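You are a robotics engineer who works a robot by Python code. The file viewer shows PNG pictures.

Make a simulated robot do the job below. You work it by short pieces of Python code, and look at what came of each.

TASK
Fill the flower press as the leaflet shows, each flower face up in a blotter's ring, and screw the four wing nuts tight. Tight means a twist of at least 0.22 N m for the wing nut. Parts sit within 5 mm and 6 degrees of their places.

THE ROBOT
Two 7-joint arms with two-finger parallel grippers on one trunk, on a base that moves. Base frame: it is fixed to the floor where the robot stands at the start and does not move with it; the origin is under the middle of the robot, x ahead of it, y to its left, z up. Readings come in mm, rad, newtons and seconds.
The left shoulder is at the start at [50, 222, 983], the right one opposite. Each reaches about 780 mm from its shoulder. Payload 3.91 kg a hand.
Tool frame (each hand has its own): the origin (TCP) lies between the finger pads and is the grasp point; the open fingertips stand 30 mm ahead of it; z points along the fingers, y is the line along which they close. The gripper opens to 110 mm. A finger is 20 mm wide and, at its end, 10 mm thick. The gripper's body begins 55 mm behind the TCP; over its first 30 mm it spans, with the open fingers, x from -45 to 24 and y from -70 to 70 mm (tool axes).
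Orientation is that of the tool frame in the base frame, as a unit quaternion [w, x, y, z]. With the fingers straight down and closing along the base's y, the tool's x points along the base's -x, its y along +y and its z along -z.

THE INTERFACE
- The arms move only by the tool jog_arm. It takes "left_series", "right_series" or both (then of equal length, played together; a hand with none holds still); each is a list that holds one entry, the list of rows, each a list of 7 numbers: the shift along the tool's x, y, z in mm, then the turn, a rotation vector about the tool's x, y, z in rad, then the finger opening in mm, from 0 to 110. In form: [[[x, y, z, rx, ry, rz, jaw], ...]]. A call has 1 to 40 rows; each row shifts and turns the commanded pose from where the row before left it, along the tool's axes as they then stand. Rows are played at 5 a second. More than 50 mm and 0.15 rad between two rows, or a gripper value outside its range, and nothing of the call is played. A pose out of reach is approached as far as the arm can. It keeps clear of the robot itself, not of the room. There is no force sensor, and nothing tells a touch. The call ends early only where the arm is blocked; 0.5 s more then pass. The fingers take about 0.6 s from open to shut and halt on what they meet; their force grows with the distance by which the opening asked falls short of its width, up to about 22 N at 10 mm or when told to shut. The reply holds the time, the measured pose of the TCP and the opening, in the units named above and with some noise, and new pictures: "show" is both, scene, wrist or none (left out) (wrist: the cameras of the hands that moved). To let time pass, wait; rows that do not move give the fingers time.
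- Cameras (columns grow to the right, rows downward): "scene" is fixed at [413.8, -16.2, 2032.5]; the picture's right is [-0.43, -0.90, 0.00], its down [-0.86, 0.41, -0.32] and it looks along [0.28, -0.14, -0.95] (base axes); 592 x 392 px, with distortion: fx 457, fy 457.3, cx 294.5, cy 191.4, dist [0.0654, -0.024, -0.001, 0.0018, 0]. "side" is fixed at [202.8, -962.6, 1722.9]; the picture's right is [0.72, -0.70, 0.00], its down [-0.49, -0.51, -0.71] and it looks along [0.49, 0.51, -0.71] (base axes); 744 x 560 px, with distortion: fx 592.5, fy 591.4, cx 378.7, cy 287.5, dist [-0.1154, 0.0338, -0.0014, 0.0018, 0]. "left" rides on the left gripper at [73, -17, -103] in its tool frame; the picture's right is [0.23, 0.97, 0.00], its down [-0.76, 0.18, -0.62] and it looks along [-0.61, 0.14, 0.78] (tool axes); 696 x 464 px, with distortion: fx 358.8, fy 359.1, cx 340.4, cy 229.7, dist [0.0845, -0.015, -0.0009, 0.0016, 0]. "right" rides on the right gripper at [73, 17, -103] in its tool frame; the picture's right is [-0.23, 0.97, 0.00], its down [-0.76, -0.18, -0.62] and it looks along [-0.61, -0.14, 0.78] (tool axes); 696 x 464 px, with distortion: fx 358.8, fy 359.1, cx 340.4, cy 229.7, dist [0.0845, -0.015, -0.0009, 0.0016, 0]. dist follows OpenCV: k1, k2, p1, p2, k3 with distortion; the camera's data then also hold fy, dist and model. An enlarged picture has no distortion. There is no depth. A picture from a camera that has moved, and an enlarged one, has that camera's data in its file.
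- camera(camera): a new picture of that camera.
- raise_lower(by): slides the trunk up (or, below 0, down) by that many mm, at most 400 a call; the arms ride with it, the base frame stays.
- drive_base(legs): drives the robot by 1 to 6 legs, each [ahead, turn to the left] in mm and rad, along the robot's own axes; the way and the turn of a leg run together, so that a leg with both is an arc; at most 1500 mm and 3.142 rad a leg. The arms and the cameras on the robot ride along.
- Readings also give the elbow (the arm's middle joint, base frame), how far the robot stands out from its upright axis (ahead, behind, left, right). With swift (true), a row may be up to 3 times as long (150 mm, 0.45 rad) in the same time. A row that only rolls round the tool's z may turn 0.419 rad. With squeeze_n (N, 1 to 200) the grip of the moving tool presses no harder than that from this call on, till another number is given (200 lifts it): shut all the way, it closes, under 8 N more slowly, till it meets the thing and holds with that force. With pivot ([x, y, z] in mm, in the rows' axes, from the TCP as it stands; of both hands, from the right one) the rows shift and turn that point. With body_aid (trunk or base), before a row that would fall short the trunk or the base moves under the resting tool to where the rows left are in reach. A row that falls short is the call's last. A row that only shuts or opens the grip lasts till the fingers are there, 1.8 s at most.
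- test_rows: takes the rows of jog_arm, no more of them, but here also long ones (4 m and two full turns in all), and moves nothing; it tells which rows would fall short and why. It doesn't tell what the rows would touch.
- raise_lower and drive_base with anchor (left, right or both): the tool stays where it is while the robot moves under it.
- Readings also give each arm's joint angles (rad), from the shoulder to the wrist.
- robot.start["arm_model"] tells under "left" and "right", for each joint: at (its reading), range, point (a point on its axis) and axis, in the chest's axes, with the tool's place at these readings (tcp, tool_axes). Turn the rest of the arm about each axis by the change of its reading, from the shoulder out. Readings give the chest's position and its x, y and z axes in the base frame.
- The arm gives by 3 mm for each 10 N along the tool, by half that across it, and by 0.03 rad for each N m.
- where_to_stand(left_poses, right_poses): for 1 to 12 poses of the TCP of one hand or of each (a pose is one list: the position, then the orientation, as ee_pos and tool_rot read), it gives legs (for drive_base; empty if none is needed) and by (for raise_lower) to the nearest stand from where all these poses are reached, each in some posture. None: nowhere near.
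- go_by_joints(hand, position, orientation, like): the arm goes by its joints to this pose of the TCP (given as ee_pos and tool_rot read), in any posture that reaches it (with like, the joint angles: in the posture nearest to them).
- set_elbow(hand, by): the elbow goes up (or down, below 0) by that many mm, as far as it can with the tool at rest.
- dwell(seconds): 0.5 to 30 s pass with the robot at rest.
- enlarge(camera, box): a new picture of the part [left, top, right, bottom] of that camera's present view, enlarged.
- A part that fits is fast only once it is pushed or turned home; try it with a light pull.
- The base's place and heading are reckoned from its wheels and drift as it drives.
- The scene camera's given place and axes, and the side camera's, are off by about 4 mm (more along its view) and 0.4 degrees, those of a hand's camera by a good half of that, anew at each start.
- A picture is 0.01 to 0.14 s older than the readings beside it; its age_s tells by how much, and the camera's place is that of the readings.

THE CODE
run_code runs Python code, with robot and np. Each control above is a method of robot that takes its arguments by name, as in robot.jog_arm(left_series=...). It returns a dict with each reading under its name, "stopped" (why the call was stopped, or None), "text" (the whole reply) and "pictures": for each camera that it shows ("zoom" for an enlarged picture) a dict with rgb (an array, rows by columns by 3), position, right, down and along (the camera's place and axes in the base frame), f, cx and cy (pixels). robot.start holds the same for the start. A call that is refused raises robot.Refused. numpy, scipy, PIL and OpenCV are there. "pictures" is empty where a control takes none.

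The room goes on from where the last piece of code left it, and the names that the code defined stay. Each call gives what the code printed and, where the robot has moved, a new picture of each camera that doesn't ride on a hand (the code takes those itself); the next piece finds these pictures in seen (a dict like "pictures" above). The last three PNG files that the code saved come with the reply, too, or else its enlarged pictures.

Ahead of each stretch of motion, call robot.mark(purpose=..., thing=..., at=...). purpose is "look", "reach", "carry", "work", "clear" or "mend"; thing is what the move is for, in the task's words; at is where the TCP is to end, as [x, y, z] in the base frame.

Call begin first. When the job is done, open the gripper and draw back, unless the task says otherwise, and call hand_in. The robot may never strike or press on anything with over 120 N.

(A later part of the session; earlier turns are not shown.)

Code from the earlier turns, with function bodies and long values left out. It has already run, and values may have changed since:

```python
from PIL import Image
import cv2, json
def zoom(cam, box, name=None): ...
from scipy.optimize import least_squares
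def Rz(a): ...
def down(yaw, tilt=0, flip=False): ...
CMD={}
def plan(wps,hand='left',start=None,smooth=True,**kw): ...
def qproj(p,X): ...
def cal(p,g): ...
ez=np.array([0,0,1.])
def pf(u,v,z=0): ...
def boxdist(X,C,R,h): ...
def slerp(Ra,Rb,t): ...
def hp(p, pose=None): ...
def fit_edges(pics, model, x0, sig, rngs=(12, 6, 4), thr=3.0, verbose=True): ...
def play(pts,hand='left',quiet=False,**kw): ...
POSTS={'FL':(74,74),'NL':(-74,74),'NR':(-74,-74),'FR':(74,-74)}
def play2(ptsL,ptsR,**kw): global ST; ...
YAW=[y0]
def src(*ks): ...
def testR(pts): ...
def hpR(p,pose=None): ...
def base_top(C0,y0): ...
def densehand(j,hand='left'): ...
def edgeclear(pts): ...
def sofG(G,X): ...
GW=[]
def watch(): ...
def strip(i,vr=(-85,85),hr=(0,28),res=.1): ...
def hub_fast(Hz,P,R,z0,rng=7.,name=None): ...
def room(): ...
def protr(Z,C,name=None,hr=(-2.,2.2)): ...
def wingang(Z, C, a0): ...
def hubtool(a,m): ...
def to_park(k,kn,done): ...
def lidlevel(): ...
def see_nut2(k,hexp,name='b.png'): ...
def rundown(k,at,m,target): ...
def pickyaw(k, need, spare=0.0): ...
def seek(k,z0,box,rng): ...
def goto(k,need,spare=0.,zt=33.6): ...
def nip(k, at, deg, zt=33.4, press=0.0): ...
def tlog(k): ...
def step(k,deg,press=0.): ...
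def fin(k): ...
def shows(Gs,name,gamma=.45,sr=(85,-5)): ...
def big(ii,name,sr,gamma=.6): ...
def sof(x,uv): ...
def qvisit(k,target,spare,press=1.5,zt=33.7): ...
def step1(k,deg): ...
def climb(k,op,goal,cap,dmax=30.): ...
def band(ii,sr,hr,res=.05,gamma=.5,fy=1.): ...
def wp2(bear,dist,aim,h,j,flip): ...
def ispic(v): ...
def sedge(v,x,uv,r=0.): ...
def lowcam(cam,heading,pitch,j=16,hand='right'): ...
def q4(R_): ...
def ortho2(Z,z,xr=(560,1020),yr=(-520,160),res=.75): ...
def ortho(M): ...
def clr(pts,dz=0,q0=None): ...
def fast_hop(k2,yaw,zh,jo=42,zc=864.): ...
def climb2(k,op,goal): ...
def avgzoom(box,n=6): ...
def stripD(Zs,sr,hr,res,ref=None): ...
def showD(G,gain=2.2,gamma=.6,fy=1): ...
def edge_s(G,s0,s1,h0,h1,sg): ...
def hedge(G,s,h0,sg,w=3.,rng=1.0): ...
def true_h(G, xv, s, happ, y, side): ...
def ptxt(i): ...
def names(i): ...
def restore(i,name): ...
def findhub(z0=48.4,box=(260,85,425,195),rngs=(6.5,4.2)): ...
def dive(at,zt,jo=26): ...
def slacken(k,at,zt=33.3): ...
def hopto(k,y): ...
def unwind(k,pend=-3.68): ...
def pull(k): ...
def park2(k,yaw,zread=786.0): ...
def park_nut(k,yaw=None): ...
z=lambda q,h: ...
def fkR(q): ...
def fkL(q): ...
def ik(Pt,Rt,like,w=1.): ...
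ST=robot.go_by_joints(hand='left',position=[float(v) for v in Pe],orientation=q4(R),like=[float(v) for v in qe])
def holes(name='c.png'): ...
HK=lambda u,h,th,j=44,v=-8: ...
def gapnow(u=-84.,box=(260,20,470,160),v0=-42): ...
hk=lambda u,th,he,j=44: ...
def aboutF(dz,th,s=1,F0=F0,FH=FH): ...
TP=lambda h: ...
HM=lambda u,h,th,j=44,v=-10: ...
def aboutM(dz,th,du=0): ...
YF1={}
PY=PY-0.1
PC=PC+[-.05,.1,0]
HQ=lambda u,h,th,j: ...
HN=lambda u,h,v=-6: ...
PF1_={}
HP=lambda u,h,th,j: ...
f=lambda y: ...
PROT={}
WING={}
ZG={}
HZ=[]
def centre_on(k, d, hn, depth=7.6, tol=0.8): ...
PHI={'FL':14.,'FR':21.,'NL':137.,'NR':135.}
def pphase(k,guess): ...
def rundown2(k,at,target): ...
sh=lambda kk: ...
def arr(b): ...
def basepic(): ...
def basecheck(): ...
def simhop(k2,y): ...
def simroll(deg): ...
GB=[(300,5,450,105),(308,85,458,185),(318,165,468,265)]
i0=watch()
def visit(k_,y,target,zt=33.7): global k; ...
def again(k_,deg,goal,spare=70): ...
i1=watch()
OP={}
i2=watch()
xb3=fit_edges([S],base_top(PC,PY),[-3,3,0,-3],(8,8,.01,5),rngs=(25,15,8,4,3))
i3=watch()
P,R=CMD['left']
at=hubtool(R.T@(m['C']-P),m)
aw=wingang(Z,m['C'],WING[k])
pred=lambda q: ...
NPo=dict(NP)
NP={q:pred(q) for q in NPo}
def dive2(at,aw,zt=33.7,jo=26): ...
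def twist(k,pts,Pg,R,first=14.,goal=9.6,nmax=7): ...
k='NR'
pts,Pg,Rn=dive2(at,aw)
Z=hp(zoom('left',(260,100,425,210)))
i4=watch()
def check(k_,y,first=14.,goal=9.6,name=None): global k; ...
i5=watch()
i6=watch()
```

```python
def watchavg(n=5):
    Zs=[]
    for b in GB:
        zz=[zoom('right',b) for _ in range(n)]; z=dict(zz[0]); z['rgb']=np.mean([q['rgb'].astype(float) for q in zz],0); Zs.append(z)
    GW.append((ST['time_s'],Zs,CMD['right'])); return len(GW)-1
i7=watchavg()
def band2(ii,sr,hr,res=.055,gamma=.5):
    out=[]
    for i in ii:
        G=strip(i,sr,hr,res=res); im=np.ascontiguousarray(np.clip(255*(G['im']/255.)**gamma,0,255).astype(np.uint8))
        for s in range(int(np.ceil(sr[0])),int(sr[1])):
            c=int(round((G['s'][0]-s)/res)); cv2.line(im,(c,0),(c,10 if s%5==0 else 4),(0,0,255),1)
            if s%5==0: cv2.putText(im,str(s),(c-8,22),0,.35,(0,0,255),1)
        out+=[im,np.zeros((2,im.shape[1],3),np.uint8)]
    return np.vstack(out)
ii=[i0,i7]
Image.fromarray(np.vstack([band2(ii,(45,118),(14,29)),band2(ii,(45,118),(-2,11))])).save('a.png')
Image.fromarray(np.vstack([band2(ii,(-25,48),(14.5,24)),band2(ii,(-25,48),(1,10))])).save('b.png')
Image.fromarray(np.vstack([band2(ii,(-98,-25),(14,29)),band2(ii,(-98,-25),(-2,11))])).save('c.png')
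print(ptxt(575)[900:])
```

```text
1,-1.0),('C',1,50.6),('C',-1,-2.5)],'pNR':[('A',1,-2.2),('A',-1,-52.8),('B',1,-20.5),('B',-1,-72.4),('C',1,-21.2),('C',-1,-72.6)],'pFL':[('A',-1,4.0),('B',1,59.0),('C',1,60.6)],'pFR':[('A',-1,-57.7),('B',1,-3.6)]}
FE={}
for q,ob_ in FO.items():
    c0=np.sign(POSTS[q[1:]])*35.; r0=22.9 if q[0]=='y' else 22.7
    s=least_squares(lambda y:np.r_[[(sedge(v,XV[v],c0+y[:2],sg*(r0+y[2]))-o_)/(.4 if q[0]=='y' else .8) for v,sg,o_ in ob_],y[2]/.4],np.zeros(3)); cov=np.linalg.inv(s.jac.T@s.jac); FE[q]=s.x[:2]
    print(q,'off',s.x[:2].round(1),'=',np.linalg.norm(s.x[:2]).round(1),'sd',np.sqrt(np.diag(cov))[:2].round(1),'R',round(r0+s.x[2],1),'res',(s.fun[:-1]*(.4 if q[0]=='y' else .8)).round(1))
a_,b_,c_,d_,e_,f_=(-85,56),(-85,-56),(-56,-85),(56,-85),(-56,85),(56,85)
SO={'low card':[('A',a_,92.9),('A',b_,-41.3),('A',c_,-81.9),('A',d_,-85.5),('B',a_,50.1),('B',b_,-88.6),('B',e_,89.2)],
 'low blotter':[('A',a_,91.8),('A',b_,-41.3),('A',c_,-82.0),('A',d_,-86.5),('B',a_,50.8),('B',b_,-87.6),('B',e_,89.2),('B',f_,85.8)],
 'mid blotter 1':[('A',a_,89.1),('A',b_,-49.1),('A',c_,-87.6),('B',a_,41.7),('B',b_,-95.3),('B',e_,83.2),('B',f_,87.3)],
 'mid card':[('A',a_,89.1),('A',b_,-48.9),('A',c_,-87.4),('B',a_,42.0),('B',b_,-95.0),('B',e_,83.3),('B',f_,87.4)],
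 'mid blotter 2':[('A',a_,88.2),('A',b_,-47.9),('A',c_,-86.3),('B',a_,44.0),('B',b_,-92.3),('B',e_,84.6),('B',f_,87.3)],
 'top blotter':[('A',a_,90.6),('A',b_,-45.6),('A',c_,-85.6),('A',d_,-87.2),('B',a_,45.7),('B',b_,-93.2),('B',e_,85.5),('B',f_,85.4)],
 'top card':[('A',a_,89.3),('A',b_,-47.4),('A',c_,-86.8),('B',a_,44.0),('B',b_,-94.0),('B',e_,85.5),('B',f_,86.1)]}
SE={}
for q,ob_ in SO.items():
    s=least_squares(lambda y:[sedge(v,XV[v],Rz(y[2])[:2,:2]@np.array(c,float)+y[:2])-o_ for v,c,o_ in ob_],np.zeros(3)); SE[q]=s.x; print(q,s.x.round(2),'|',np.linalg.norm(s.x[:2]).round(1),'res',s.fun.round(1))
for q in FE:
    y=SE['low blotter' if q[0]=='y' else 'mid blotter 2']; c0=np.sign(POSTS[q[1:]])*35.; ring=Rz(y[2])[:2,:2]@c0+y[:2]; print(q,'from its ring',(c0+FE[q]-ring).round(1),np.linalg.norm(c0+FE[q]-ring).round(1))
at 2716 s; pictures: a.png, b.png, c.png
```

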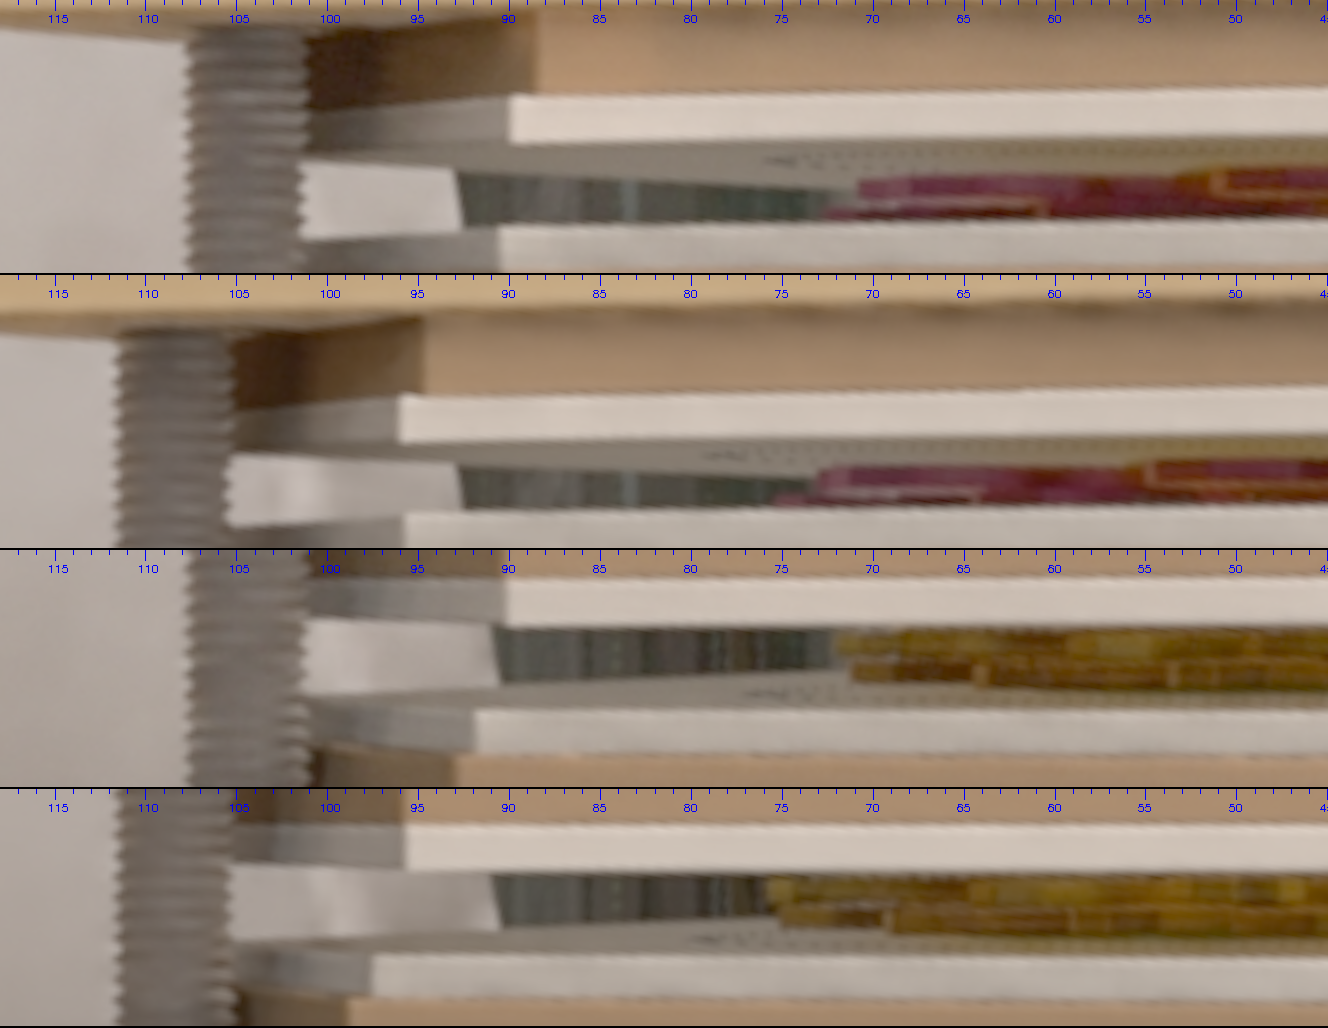

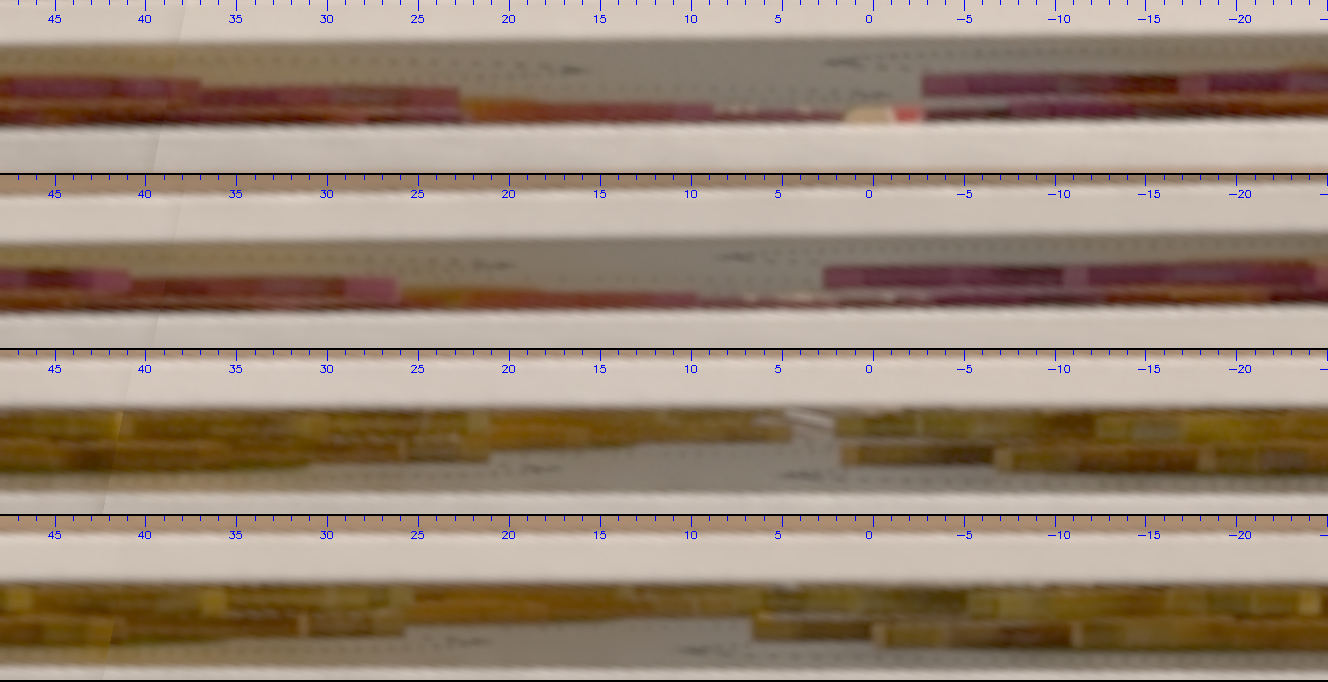

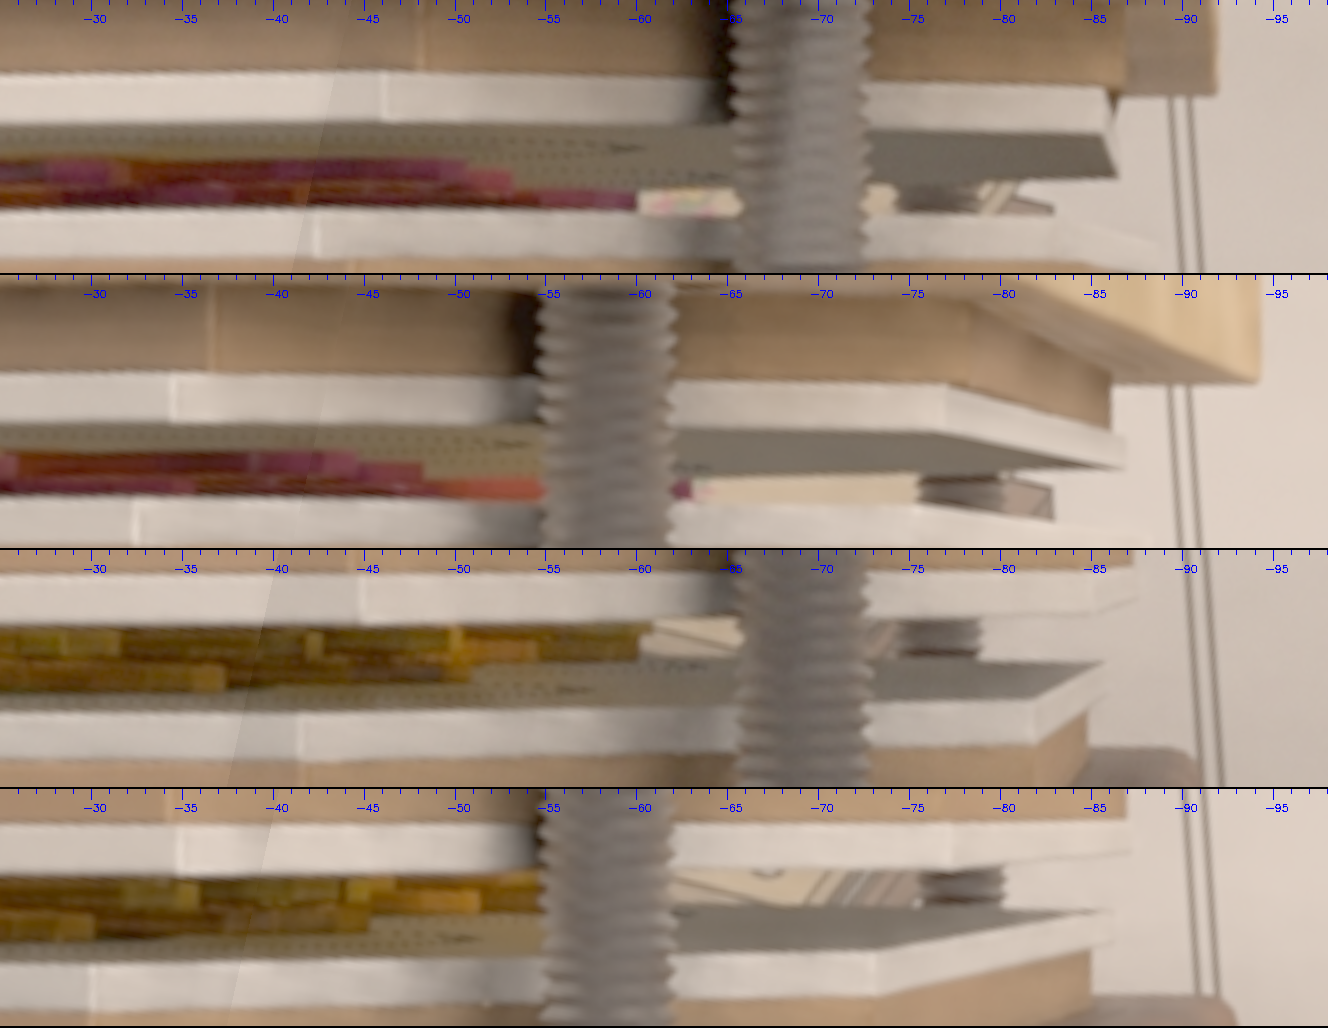

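```python
GV={'A0':strip(i0,(-1,1),(0,1),res=.5),'A1':strip(i7,(-1,1),(0,1),res=.5)}
def sedge(v,x,uv,r=0.):
    q=Rz(x[2])[:2,:2]@np.array(uv,float)+x[:2]; X=pf(q[0],q[1],0); G=GV[v]; w=(X-G['o'])*[1,1,0]; nn=np.cross(ez,w/np.linalg.norm(w)); return sofG(G,X+nn*r)
PO={'A0':[('NL',0,104.4),('NR',0,-69.1),('FR',0,-76.7)],'A1':[('NL',0,108.4),('NR',0,-58.4),('FR',0,-77.9)]}; XV={}
for v,ob_ in PO.items():
    s=least_squares(lambda x:np.r_[[(sedge(v,x,POSTS[q],r)-o_)/.15 for q,r,o_ in ob_],x/[5,5,8]],np.zeros(3)); XV[v]=s.x; print(v,s.x.round(2),(s.fun[:len(ob_)]*.15).round(2))
LAID={**{'y'+q:YF1[q] for q in YF1},**{'p'+q:PF1_[q] for q in PF1_}}
for q,r,s0,s1 in(('pNL',23,72.7,75.4),('pNL',22,70.8,73.1),('pNL',-22.5,22.8,26.0),('yNL',23,72.0,75.7),('yNL',22.5,71.2,75.2),('yNL',-23,21.0,25.7),('pNR',22.5,-2.7,2.7),('pNR',-22.5,-53.2,-48.3),('yNR',23,1.7,6.6),('yNR',-23,-50.8,-45.2),('pFR',-22.7,-60.1,-63.0),('pFL',-22.7,1.6,np.nan),('yFL',-23,4.6,np.nan),('yFR',-23,-60.2,np.nan)):
    a,b=sedge('A0',XV['A0'],LAID[q],r),sedge('A1',XV['A1'],LAID[q],r); gu=sedge('A1',XV['A1'],LAID[q]+[1,0],r)-b; gv=sedge('A1',XV['A1'],LAID[q]+[0,1],r)-b
    print(q,r,'before: pred',round(a,1),'seen',s0,'| after: pred',round(b,1),'seen',s1,'| moved',round((s1-b)-(s0-a),2),'= du*',round(gu,2),'+ dv*',round(gv,2))
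a_,b_,c_,d_=(-85,56),(-85,-56),(-56,-85),(56,-85)
SO={'low card':[(a_,93.0,98.9),(b_,-41.5,-30.0),(d_,-84.8,-85.0)],'low blotter':[(a_,91.9,97.6),(b_,-41.4,-30.1),(c_,-81.9,-73.0),(d_,-85.8,-86.3)],'mid blotter 1':[(a_,90.2,95.7),(b_,-44.9,-34.9),(c_,-85.0,-77.3),(d_,-87.6,-87.2)],
    'mid card':[(a_,90.4,95.8),(b_,-44.3,-34.2),(d_,-87.3,-86.9)],'mid blotter 2':[(a_,90.6,95.7),(b_,-42.3,-32.4),(c_,-83.0,-75.7),(d_,-88.7,-88.2)],'top blotter':[(a_,89.9,96.0),(b_,-46.1,-34.6),(c_,-85.7,-77.0),(d_,-86.5,-86.9)],'top card':[(a_,88.4,94.7),(b_,-48.1,-36.6),(c_,-86.8,-78.3),(d_,-86.8,-86.1)]}
SE={}
for q,ob_ in SO.items():
    o=[]
    for n_,v in enumerate(('A0','A1')):
        s=least_squares(lambda y:np.r_[[(sedge(v,XV[v],Rz(y[2])[:2,:2]@np.array(c[0],float)+y[:2])-c[1+n_])/.2 for c in ob_],y/[4,4,4]],np.zeros(3)); o.append(s.x.round(1)); SE[q]=s.x
    print(q,o[0],'->',o[1],(s.fun[:-3]*.2).round(1))
```

```text
A0 [ 1.41  1.6  -0.56] [ 0. -0. -0.]
A1 [ 3.78  4.74 -4.25] [ 0.01 -0.01 -0.01]
pNL 23 before: pred 73.1 seen 72.7 | after: pred 76.4 seen 75.4 | moved -0.59 = du* -0.51 + dv* 0.96
pNL 22 before: pred 72.0 seen 70.8 | after: pred 75.3 seen 73.1 | moved -1.0 = du* -0.5 + dv* 0.96
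pNL -22.5 before: pred 24.1 seen 22.8 | after: pred 28.1 seen 26.0 | moved -0.8 = du* -0.38 + dv* 0.98
yNL 23 before: pred 71.1 seen 72.0 | after: pred 74.3 seen 75.7 | moved 0.54 = du* -0.5 + dv* 0.95
yNL 22.5 before: pred 70.6 seen 71.2 | after: pred 73.7 seen 75.2 | moved 0.84 = du* -0.5 + dv* 0.95
yNL -23 before: pred 21.9 seen 21.0 | after: pred 25.8 seen 25.7 | moved 0.84 = du* -0.37 + dv* 0.97
pNR 22.5 before: pred -2.8 seen -2.7 | after: pred 3.1 seen 2.7 | moved -0.5 = du* -0.33 + dv* 1.06
pNR -22.5 before: pred -53.1 seen -53.2 | after: pred -46.9 seen -48.3 | moved -1.24 = du* -0.2 + dv* 1.11
yNR 23 before: pred -0.4 seen 1.7 | after: pred 5.3 seen 6.6 | moved -0.85 = du* -0.34 + dv* 1.05
yNR -23 before: pred -51.6 seen -50.8 | after: pred -45.6 seen -45.2 | moved -0.4 = du* -0.2 + dv* 1.1
pFR -22.7 before: pred -61.1 seen -60.1 | after: pred -60.2 seen -63.0 | moved -3.82 = du* -0.14 + dv* 0.94
pFL -22.7 before: pred 3.2 seen 1.6 | after: pred 2.9 seen nan | moved nan = du* -0.26 + dv* 0.85
yFL -23 before: pred 2.8 seen 4.6 | after: pred 2.4 seen nan | moved nan = du* -0.26 + dv* 0.84
yFR -23 before: pred -60.1 seen -60.2 | after: pred -59.3 seen nan | moved nan = du* -0.14 + dv* 0.94
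low card [ 0.6  1.8 -0.2] -> [ 0.3  1.8 -0.2] [ 0. -0. -0.]
low blotter [ 2.2  1.2 -0.7] -> [ 2.   1.1 -0.8] [ 0.  0. -0.  0.]
mid blotter 1 [ 0.  -1.1 -0.4] -> [-0.6 -1.2  0.4] [ 0.  -0.1  0.1 -0. ]
mid card [ 0.8 -0.6 -0.5] -> [ 0.5 -0.6  0.3] [ 0. -0.  0.]
mid blotter 2 [ 2.3 -0.9 -1.7] -> [ 1.6 -1.  -0.9] [ 0.1 -0.2  0.2 -0.1]
top blotter [-0.5 -0.7  0.5] -> [-0.6 -0.9  0.5] [ 0.  -0.1  0.1 -0. ]
top card [ 0.2 -1.4  0.9] -> [ 0.2 -0.8  1.4] [ 0.  -0.1  0.1 -0. ]
at 2716 s; pictures: none, as the robot has not moved
```

```python
print([round(GW[i][0],1) for i in (i0,i1,i2,i3,i4,i5,i6,i7)])
Image.fromarray(band2([i0,i1,i2,i3,i4,i5,i6,i7],(-70,-8),(16.0,21.5),res=.045,gamma=.55)).save('a.png')
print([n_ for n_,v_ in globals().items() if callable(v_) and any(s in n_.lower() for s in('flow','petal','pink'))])
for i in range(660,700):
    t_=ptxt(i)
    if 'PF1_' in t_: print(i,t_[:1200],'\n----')
```

```text
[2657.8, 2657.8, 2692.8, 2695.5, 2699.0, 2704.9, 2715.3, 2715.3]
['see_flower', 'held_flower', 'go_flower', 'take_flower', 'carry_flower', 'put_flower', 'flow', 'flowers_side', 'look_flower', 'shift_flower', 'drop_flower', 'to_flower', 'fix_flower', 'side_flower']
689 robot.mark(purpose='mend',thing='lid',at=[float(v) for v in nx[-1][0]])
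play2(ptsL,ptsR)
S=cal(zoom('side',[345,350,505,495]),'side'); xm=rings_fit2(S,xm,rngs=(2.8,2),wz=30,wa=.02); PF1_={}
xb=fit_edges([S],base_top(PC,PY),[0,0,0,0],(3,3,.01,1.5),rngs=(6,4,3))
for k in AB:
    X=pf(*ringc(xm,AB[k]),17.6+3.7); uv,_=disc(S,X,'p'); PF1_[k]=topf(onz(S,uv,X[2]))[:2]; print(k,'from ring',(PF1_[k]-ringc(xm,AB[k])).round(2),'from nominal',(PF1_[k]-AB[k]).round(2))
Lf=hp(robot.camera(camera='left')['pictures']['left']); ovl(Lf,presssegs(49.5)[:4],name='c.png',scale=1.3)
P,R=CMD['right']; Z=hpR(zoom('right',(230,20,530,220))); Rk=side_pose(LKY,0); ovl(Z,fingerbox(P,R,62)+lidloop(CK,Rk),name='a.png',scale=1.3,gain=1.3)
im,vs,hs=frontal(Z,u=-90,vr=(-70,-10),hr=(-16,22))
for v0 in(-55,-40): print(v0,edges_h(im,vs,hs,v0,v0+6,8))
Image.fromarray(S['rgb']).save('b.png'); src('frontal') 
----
at 2716 s; pictures: a.png
```

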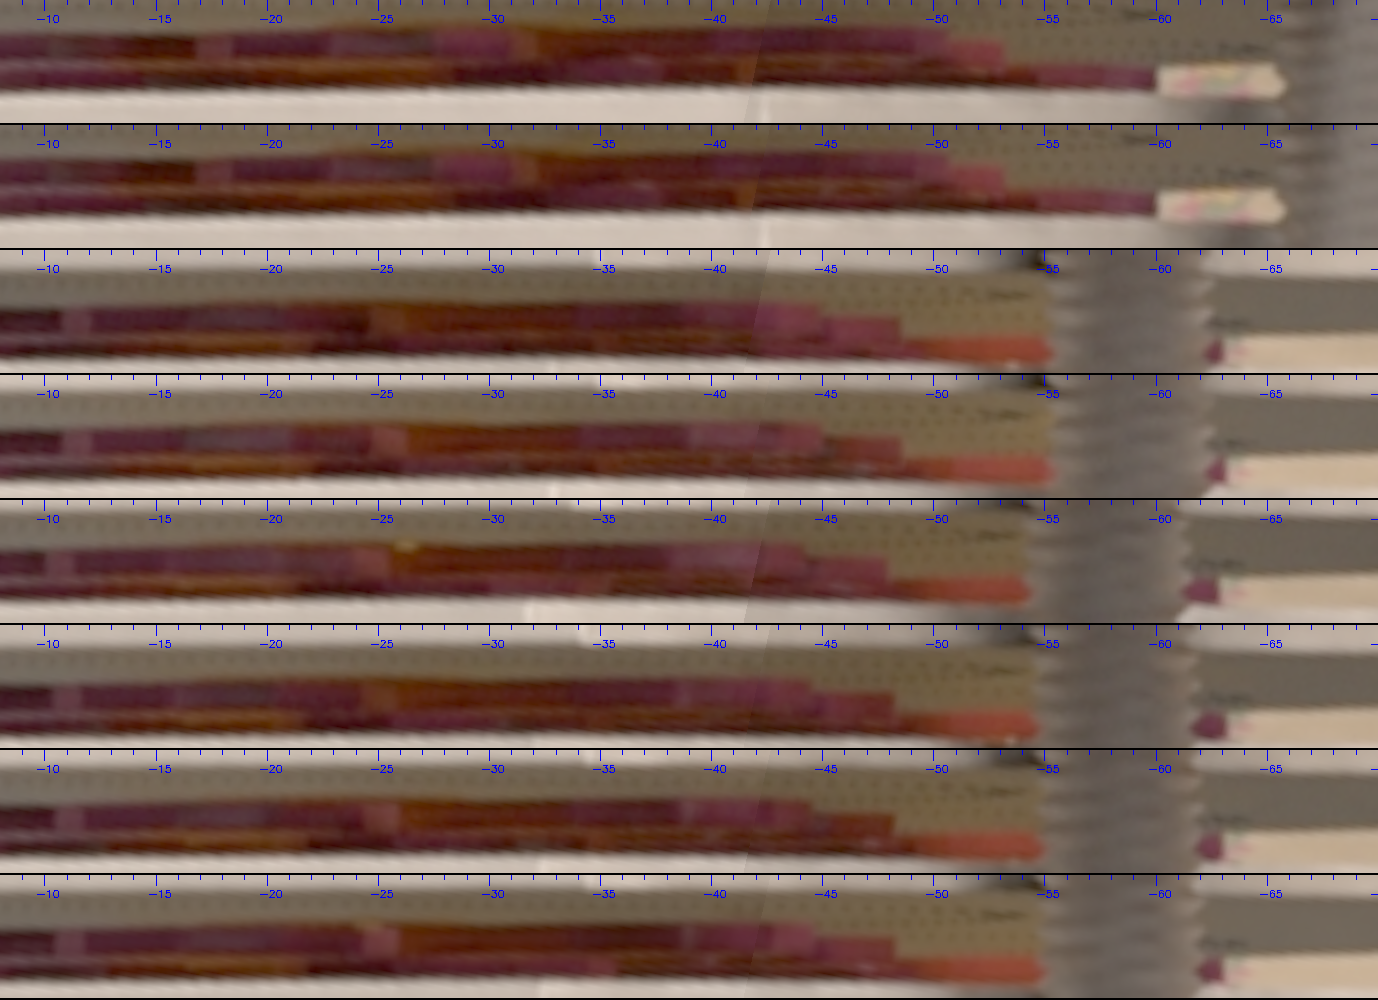

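```python
def ispic(v): return isinstance(v,dict) and 'rgb' in v and isinstance(v['rgb'],np.ndarray)
found=[]
def walk(v,nm,d=0):
    if ispic(v): found.append((nm,v)); return
    if d>2: return
    if isinstance(v,(list,tuple)) and len(v)<400:
        for i,x in enumerate(v): walk(x,f'{nm}[{i}]',d+1)
    elif isinstance(v,dict) and len(v)<60:
        for q,x in v.items(): walk(x,f'{nm}[{q!r}]',d+1)
for n_,v_ in list(globals().items()):
    if n_ not in('found','GW','HZ','PLOG','OLD3','v_'): walk(v_,n_)
sc=[]
for nm,p in found:
    im=p['rgb'][::3,::3].astype(float); mk=(im[...,0]>110)&(im[...,1]<.62*im[...,0])&(im[...,2]>im[...,1]*1.1); sc.append((int(mk.sum()),nm))
print(sorted(sc)[::-1][:25]); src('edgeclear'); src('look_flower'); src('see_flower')
import glob,os; print(os.getcwd(),len(glob.glob('*.png')),sorted(glob.glob('*'))[:10],sorted(glob.glob('*'))[-20:])
```

```text
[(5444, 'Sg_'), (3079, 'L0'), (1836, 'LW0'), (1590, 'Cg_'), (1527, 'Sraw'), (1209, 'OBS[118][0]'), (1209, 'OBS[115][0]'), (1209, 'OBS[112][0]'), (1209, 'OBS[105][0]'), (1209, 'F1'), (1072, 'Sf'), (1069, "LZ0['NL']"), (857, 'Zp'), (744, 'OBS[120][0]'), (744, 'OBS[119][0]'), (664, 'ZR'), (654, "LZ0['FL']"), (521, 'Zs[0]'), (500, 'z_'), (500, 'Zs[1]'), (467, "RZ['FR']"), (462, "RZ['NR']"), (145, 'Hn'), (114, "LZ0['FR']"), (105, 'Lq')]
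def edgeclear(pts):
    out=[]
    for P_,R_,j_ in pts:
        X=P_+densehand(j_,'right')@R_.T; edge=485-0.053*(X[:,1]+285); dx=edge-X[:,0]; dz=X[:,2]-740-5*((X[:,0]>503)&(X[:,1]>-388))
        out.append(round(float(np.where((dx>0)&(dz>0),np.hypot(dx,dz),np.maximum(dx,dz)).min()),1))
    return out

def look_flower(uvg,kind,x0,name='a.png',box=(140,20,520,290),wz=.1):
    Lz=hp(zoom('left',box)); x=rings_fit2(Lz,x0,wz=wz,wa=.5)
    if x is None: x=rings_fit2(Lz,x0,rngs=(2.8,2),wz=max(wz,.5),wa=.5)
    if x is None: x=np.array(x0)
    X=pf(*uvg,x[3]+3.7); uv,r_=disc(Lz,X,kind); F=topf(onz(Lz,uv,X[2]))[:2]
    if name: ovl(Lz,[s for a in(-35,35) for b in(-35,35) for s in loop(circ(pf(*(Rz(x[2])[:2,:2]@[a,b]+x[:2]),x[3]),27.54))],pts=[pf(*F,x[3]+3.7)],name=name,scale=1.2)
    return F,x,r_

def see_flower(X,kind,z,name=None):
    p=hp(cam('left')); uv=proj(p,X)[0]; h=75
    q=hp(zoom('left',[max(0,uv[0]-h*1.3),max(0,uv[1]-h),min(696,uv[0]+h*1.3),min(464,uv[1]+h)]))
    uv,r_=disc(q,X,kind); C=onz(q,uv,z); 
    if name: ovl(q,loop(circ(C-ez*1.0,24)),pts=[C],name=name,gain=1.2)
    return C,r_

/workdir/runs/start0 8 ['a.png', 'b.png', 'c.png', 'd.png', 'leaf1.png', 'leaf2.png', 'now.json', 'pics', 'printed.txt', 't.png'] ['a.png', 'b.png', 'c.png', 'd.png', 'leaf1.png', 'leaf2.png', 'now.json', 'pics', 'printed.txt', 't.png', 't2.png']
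at 2716 s; pictures: none, as the robot has not moved
```

```python
fs=sorted(glob.glob('pics/*'),key=os.path.getmtime); print(len(fs),fs[:3],fs[-3:])
sc=[]
for f in [f for f in fs if f.endswith('.png')][-900:]:
    im=np.asarray(Image.open(f).convert('RGB'))[::4,::4].astype(float); mk=(im[...,0]>110)&(im[...,1]<.62*im[...,0])&(im[...,2]>im[...,1]*1.1)
    if mk.sum()>900: sc.append((os.path.basename(f),int(mk.sum())))
print(sc)
```

```text
5748 ['pics/1530_scene.json', 'pics/1230_side.png', 'pics/1844_zoom.png'] ['pics/1631_zoom.json', 'pics/2916_zoom.json', 'pics/123_zoom.png']
[('378_zoom.png', 2105), ('2395_zoom.png', 2367), ('2347_zoom.png', 3245), ('1442_zoom.png', 3877), ('384_zoom.png', 2251), ('2380_zoom.png', 3306), ('3476_zoom.png', 2680), ('319_zoom.png', 2430), ('343_zoom.png', 2557), ('395_zoom.png', 3683), ('412_zoom.png', 1378), ('1343_zoom.png', 1305), ('2179_zoom.png', 1070), ('2378_zoom.png', 3562), ('335_zoom.png', 1631), ('1453_zoom.png', 2446), ('367_zoom.png', 1152), ('1518_zoom.png', 1314), ('375_left.png', 1335), ('398_left.png', 1273), ('1326_zoom.png', 2396), ('2364_zoom.png', 2917), ('389_zoom.png', 2866), ('401_zoom.png', 2403), ('1497_zoom.png', 2687), ('2382_zoom.png', 3260), ('1503_zoom.png', 3192), ('3446_zoom.png', 2486), ('1501_zoom.png', 3226), ('372_zoom.png', 3633), ('1444_zoom.png', 2653), ('2401_zoom.png', 1040), ('2362_zoom.png', 2744), ('2326_zoom.png', 1042), ('1337_zoom.png', 1780), ('1434_left.png', 1340), ('3462_zoom.png', 2114), ('3464_zoom.png', 1507), ('2391_zoom.png', 2112), ('355_zoom.png', 1343), ('3427_zoom.png', 1032), ('3444_zoom.png', 2190), ('2230_zoom.png', 930), ('331_zoom.png', 1962), ('2327_zoom.png', 1071), ('1396_zoom.png', 2789)]
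at 2716 s; pictures: none, as the robot has not moved
```

```python
import json
sc=[]
for n_ in range(3400,3560):
    for f in glob.glob(f'pics/{n_}_*.png'):
        I=Image.open(f).convert('RGB'); im=np.asarray(I)[::4,::4].astype(float); mk=(im[...,0]>110)&(im[...,1]<.62*im[...,0])&(im[...,2]>im[...,1]*1.1)
        if mk.sum()>450: sc.append((f,I))
print(len(sc)); th=[]
for f,I in sc[-24:]:
    t_=np.ascontiguousarray(np.asarray(I.resize((300,200)))); cv2.putText(t_,os.path.basename(f),(3,14),0,.5,(0,0,255),1); th.append(t_)
while len(th)%4: th.append(th[0]*0)
Image.fromarray(np.vstack([np.hstack(th[i:i+4]) for i in range(0,len(th),4)])).save('a.png')
print(open(sc[-1][0][:-3]+'json').read()[:600] if os.path.exists(sc[-1][0][:-3]+'json') else 'no json')
```

```text
31
Traceback (most recent call last):
  File "code757", line 9, in <module>
    t_=np.ascontiguousarray(np.asarray(I.resize((300,200)))); cv2.putText(t_,os.path.basename(f),(3,14),0,.5,(0,0,255),1); th.append(t_)
                                                              ~~~~~~~~~~~^^^^^^^^^^^^^^^^^^^^^^^^^^^^^^^^^^^^^^^^^^^^^^^^
cv2.error: OpenCV(4.12.0) :-1: error: (-5:Bad argument) in function 'putText'
> Overload resolution failed:
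>  - img marked as output argument, but provided NumPy array marked as readonly
>  - Expected Ptr<cv::UMat> for argument 'img'
at 2716 s; pictures: none, as the robot has not moved
```

```python
th=[]
for f,I in sc[-24:]:
    t_=np.array(I.resize((300,200))); cv2.putText(t_,os.path.basename(f),(3,14),0,.5,(0,0,255),1); th.append(t_)
while len(th)%4: th.append(th[0]*0)
Image.fromarray(np.vstack([np.hstack(th[i:i+4]) for i in range(0,len(th),4)])).save('a.png')
print(open(sc[-1][0][:-3]+'json').read()[:600] if os.path.exists(sc[-1][0][:-3]+'json') else 'no json')
```

```text
{"position": [684.8, -541.9, 1074.9], "right": [0.0249, -0.9935, 0.1108], "down": [-0.9875, -0.0072, 0.1571], "along": [-0.1553, -0.1134, -0.9813], "f": 564.0, "cx": 342.2, "cy": 349.5, "age_s": 0.095}
at 2716 s; pictures: a.png
```

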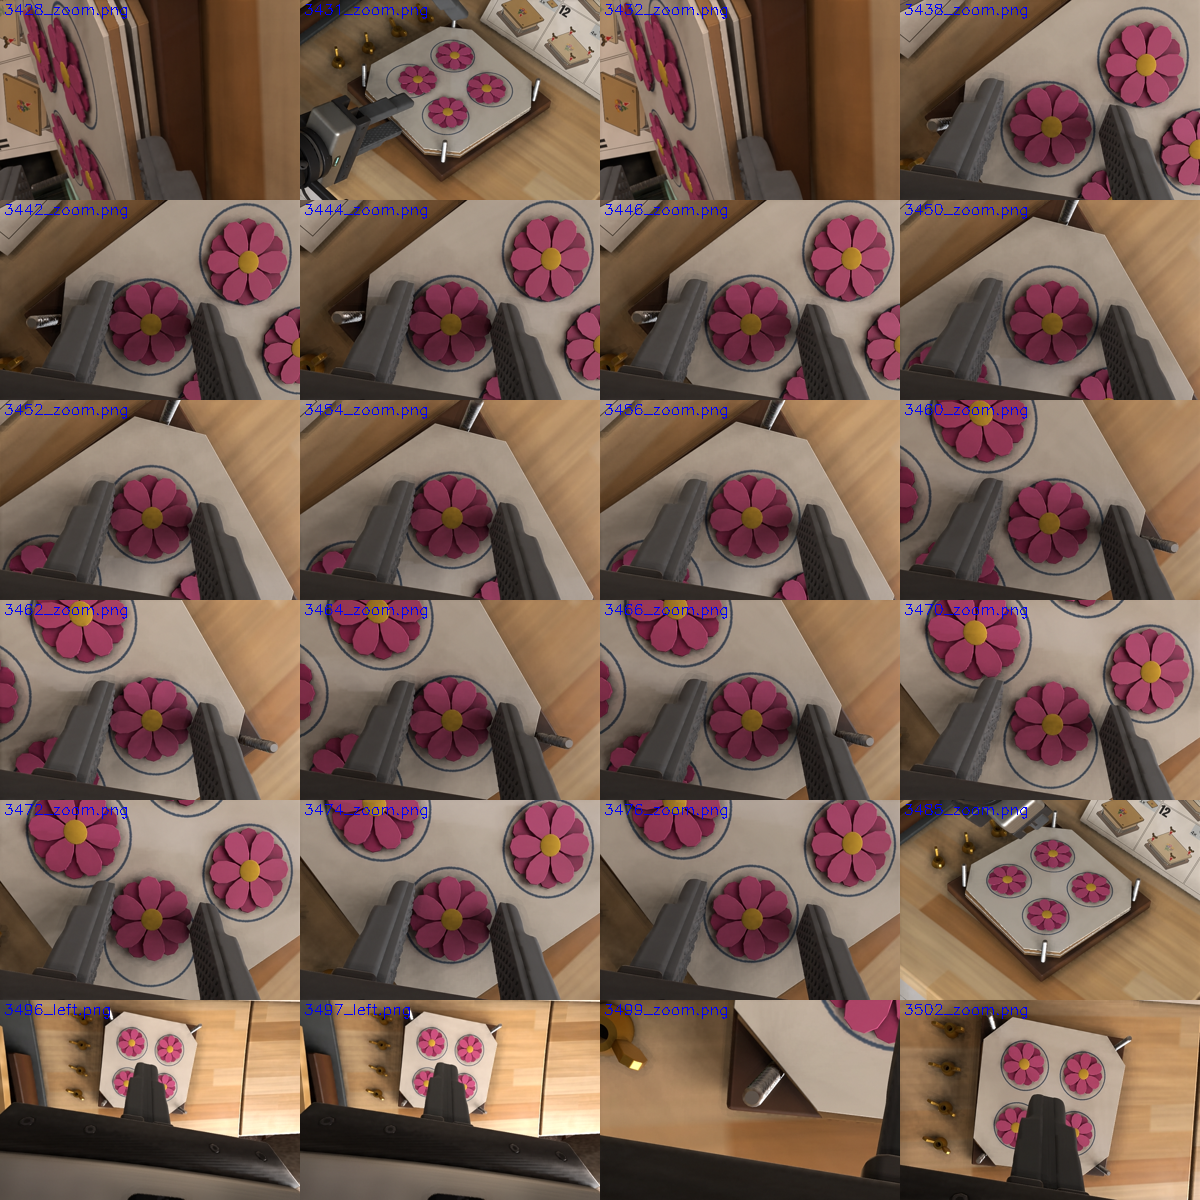

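```python
S=cal(zoom('side',[345,350,505,490]),'side'); xb4=fit_edges([S],base_top(PC,PY),xb3,(3,3,.01,2),rngs=(8,4,3)); print(xb3,xb4)
for bear,dist,aim in [(-22,384,19),(-23,384,18),(-24,384,17),(-24,390,17),(-25,390,16),(-25,396,17)]:
    W=wp2(bear,dist,aim,17.5,56,False); pts=plan([W],hand='right',v=30,acc=12); Zq=hpR(dict(f=358.8,cx=340.4,cy=229.7),W[:2])
    print((bear,dist,aim),W[0].round(0),len(pts),testR(pts)[:90],min(edgeclear(pts)),{k_:qproj(Zq,pf(a,b,14)[None])[0].round().astype(int).tolist() for k_,(a,b) in POSTS.items()})
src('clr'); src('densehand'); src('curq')
for c_,hd,pt in [((775,-200,794),-100,20),((775,-200,773),-100,20),((790,-220,773),-100,14),((790,-220,773),-100,8),((785,-260,773),-100,10),((790,-200,773),-100,4)]:
    W=lowcam(c_,hd,pt,16,'left'); X=W[0]+densehand(16)@W[1].T; Zq=hp(dict(f=358.8,cx=340.4,cy=229.7,rgb=None),W[:2])
    print(c_,hd,pt,W[0].round(),'min z',X[:,2].min().round(1),{nm:round(float(boxdist(X,np.array(c,float),Rb,hf).min()),1) for nm,(c,Rb,hf) in {'cake':([656,-215,770],Rz(-2.5),[58,160,32]),'slate':([655,-205,742.5],Rz(-2.5),[152,175,2.5]),'bell':([905,-385,775],np.eye(3),[35,45,38])}.items()},{k_:qproj(Zq,pf(a,b,12)[None])[0].round().astype(int).tolist() for k_,(a,b) in POSTS.items()})
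```

```text
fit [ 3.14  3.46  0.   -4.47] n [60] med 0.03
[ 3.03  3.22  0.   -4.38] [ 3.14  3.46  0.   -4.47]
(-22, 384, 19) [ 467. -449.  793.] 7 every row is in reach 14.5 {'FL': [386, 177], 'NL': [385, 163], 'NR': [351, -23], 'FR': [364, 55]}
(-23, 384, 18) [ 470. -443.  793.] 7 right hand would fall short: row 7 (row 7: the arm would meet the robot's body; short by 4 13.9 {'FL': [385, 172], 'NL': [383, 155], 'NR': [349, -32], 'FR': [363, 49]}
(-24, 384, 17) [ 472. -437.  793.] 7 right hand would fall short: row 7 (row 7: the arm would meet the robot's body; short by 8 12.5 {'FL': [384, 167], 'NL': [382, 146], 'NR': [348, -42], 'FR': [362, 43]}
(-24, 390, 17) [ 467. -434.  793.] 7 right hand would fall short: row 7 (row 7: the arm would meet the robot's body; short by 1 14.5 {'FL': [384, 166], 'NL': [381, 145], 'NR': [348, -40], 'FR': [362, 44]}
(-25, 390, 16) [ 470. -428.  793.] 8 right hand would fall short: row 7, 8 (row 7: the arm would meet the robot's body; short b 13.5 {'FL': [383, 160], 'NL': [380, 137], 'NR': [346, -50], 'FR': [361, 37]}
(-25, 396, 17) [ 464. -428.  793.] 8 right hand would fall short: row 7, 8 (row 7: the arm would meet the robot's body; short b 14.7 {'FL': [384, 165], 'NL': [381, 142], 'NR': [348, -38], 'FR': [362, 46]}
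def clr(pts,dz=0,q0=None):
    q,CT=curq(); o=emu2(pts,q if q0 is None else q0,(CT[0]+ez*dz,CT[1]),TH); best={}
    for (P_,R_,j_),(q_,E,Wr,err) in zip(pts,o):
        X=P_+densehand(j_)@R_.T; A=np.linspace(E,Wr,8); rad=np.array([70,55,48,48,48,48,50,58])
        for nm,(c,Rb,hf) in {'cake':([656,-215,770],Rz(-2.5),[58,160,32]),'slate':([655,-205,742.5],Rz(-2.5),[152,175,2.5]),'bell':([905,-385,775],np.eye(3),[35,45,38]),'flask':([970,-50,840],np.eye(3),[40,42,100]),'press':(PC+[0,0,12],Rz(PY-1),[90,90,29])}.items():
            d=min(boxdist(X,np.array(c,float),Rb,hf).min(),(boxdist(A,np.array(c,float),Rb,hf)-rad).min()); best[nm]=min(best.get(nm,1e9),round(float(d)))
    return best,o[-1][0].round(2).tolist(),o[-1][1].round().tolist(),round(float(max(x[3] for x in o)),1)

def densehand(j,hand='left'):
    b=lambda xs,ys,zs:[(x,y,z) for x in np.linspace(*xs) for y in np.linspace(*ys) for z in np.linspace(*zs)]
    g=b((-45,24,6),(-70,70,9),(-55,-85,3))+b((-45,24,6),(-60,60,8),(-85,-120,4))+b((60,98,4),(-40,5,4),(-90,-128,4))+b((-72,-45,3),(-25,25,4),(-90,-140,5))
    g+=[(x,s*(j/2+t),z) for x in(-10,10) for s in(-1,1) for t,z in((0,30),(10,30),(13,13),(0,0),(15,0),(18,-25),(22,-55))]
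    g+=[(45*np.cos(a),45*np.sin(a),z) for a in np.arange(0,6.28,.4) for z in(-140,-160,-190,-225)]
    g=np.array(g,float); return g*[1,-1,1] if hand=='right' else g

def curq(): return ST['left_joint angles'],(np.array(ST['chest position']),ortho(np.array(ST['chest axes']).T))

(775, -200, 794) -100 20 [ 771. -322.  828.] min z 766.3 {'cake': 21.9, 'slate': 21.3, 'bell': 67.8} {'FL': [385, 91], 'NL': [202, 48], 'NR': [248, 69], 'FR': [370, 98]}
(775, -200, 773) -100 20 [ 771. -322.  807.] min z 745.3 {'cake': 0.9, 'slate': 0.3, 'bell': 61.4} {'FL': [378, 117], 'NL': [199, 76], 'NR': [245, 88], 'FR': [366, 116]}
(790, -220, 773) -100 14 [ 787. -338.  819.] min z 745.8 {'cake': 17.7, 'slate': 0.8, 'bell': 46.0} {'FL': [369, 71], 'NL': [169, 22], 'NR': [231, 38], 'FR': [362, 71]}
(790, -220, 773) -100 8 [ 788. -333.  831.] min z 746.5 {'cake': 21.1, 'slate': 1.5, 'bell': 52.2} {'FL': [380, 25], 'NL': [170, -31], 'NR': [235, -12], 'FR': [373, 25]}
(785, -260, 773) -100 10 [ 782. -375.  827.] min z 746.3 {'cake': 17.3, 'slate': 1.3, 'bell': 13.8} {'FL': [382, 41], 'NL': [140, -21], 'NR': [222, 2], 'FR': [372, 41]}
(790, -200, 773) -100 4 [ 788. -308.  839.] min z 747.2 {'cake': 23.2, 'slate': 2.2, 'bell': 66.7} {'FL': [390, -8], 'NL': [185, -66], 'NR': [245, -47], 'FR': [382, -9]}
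at 2716 s; pictures: scene, side, 3876_zoom.png
```

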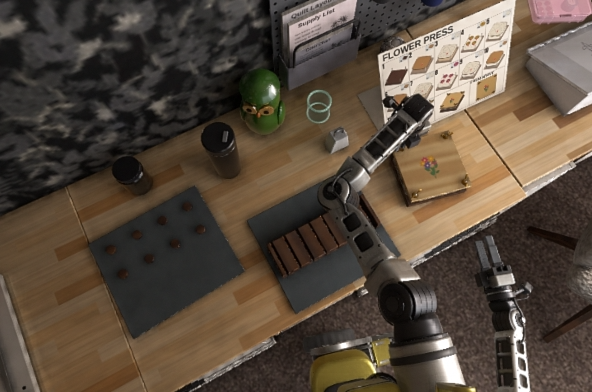

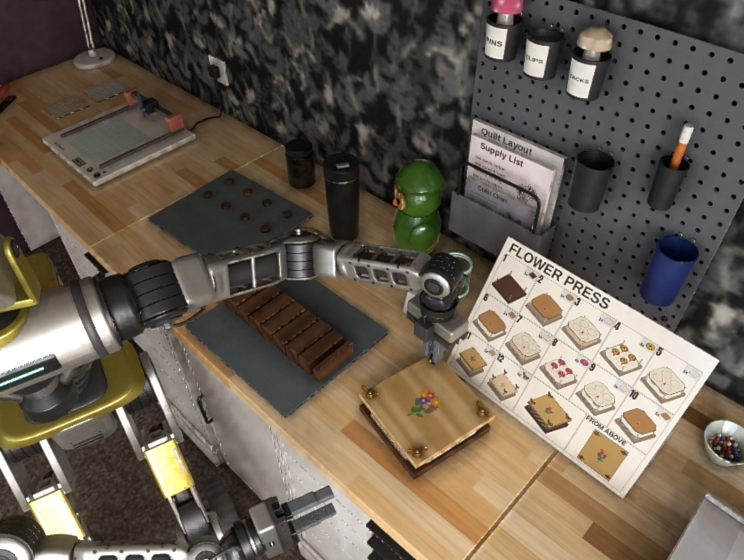

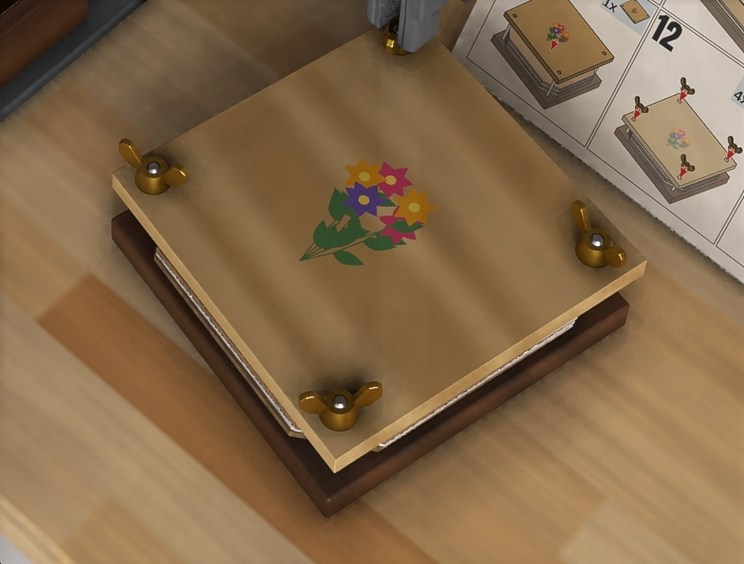

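```python
W=wp2(-22,384,19,17.5,56,False); ptsR=plan([W],hand='right',v=30,acc=12); assert 'every' in testR(ptsR)
P,R=CMD['left']; ptsL=[(P,R,24),(P+ez*3,R,26),(P+ez*12,R,26),(P+ez*24,R,26),(P+ez*34,R,26),(P+ez*38,R,26)]
robot.mark(purpose='look',thing='flowers in the press',at=[float(v) for v in W[0]])
play2(ptsL,[(*CMD['right'],56)]+ptsR)
GB=[(300,0,440,93),(306,75,446,168),(316,150,456,243)]; j0=watchavg()
Image.fromarray(np.vstack([band2([j0],(25,98),(14,29)),band2([j0],(25,98),(-2,11)),band2([j0],(-35,38),(14.5,25)),band2([j0],(-35,38),(1,10))])).save('a.png')
Image.fromarray(np.vstack([band2([j0],(-105,-32),(14,29)),band2([j0],(-105,-32),(-2,11))])).save('b.png')
```

```text
left 2720.3 [ 788.8 -511.2  877.7] [-0.24  2.76 -6.23] [-0.34  0.01 -0.06] 26.2 [-0.703, 1.14, 1.148, 1.445, 1.182, -1.897, -1.92]
right 2720.3 [ 465.7 -449.8  794. ] [-1.34 -0.71  1.3 ] [ 0.19  0.17 -0.11] 55.6 [0.623, -0.312, -1.885, 1.356, 2.157, 0.794, -2.991]
at 2720 s; pictures: scene, side, a.png, b.png
```

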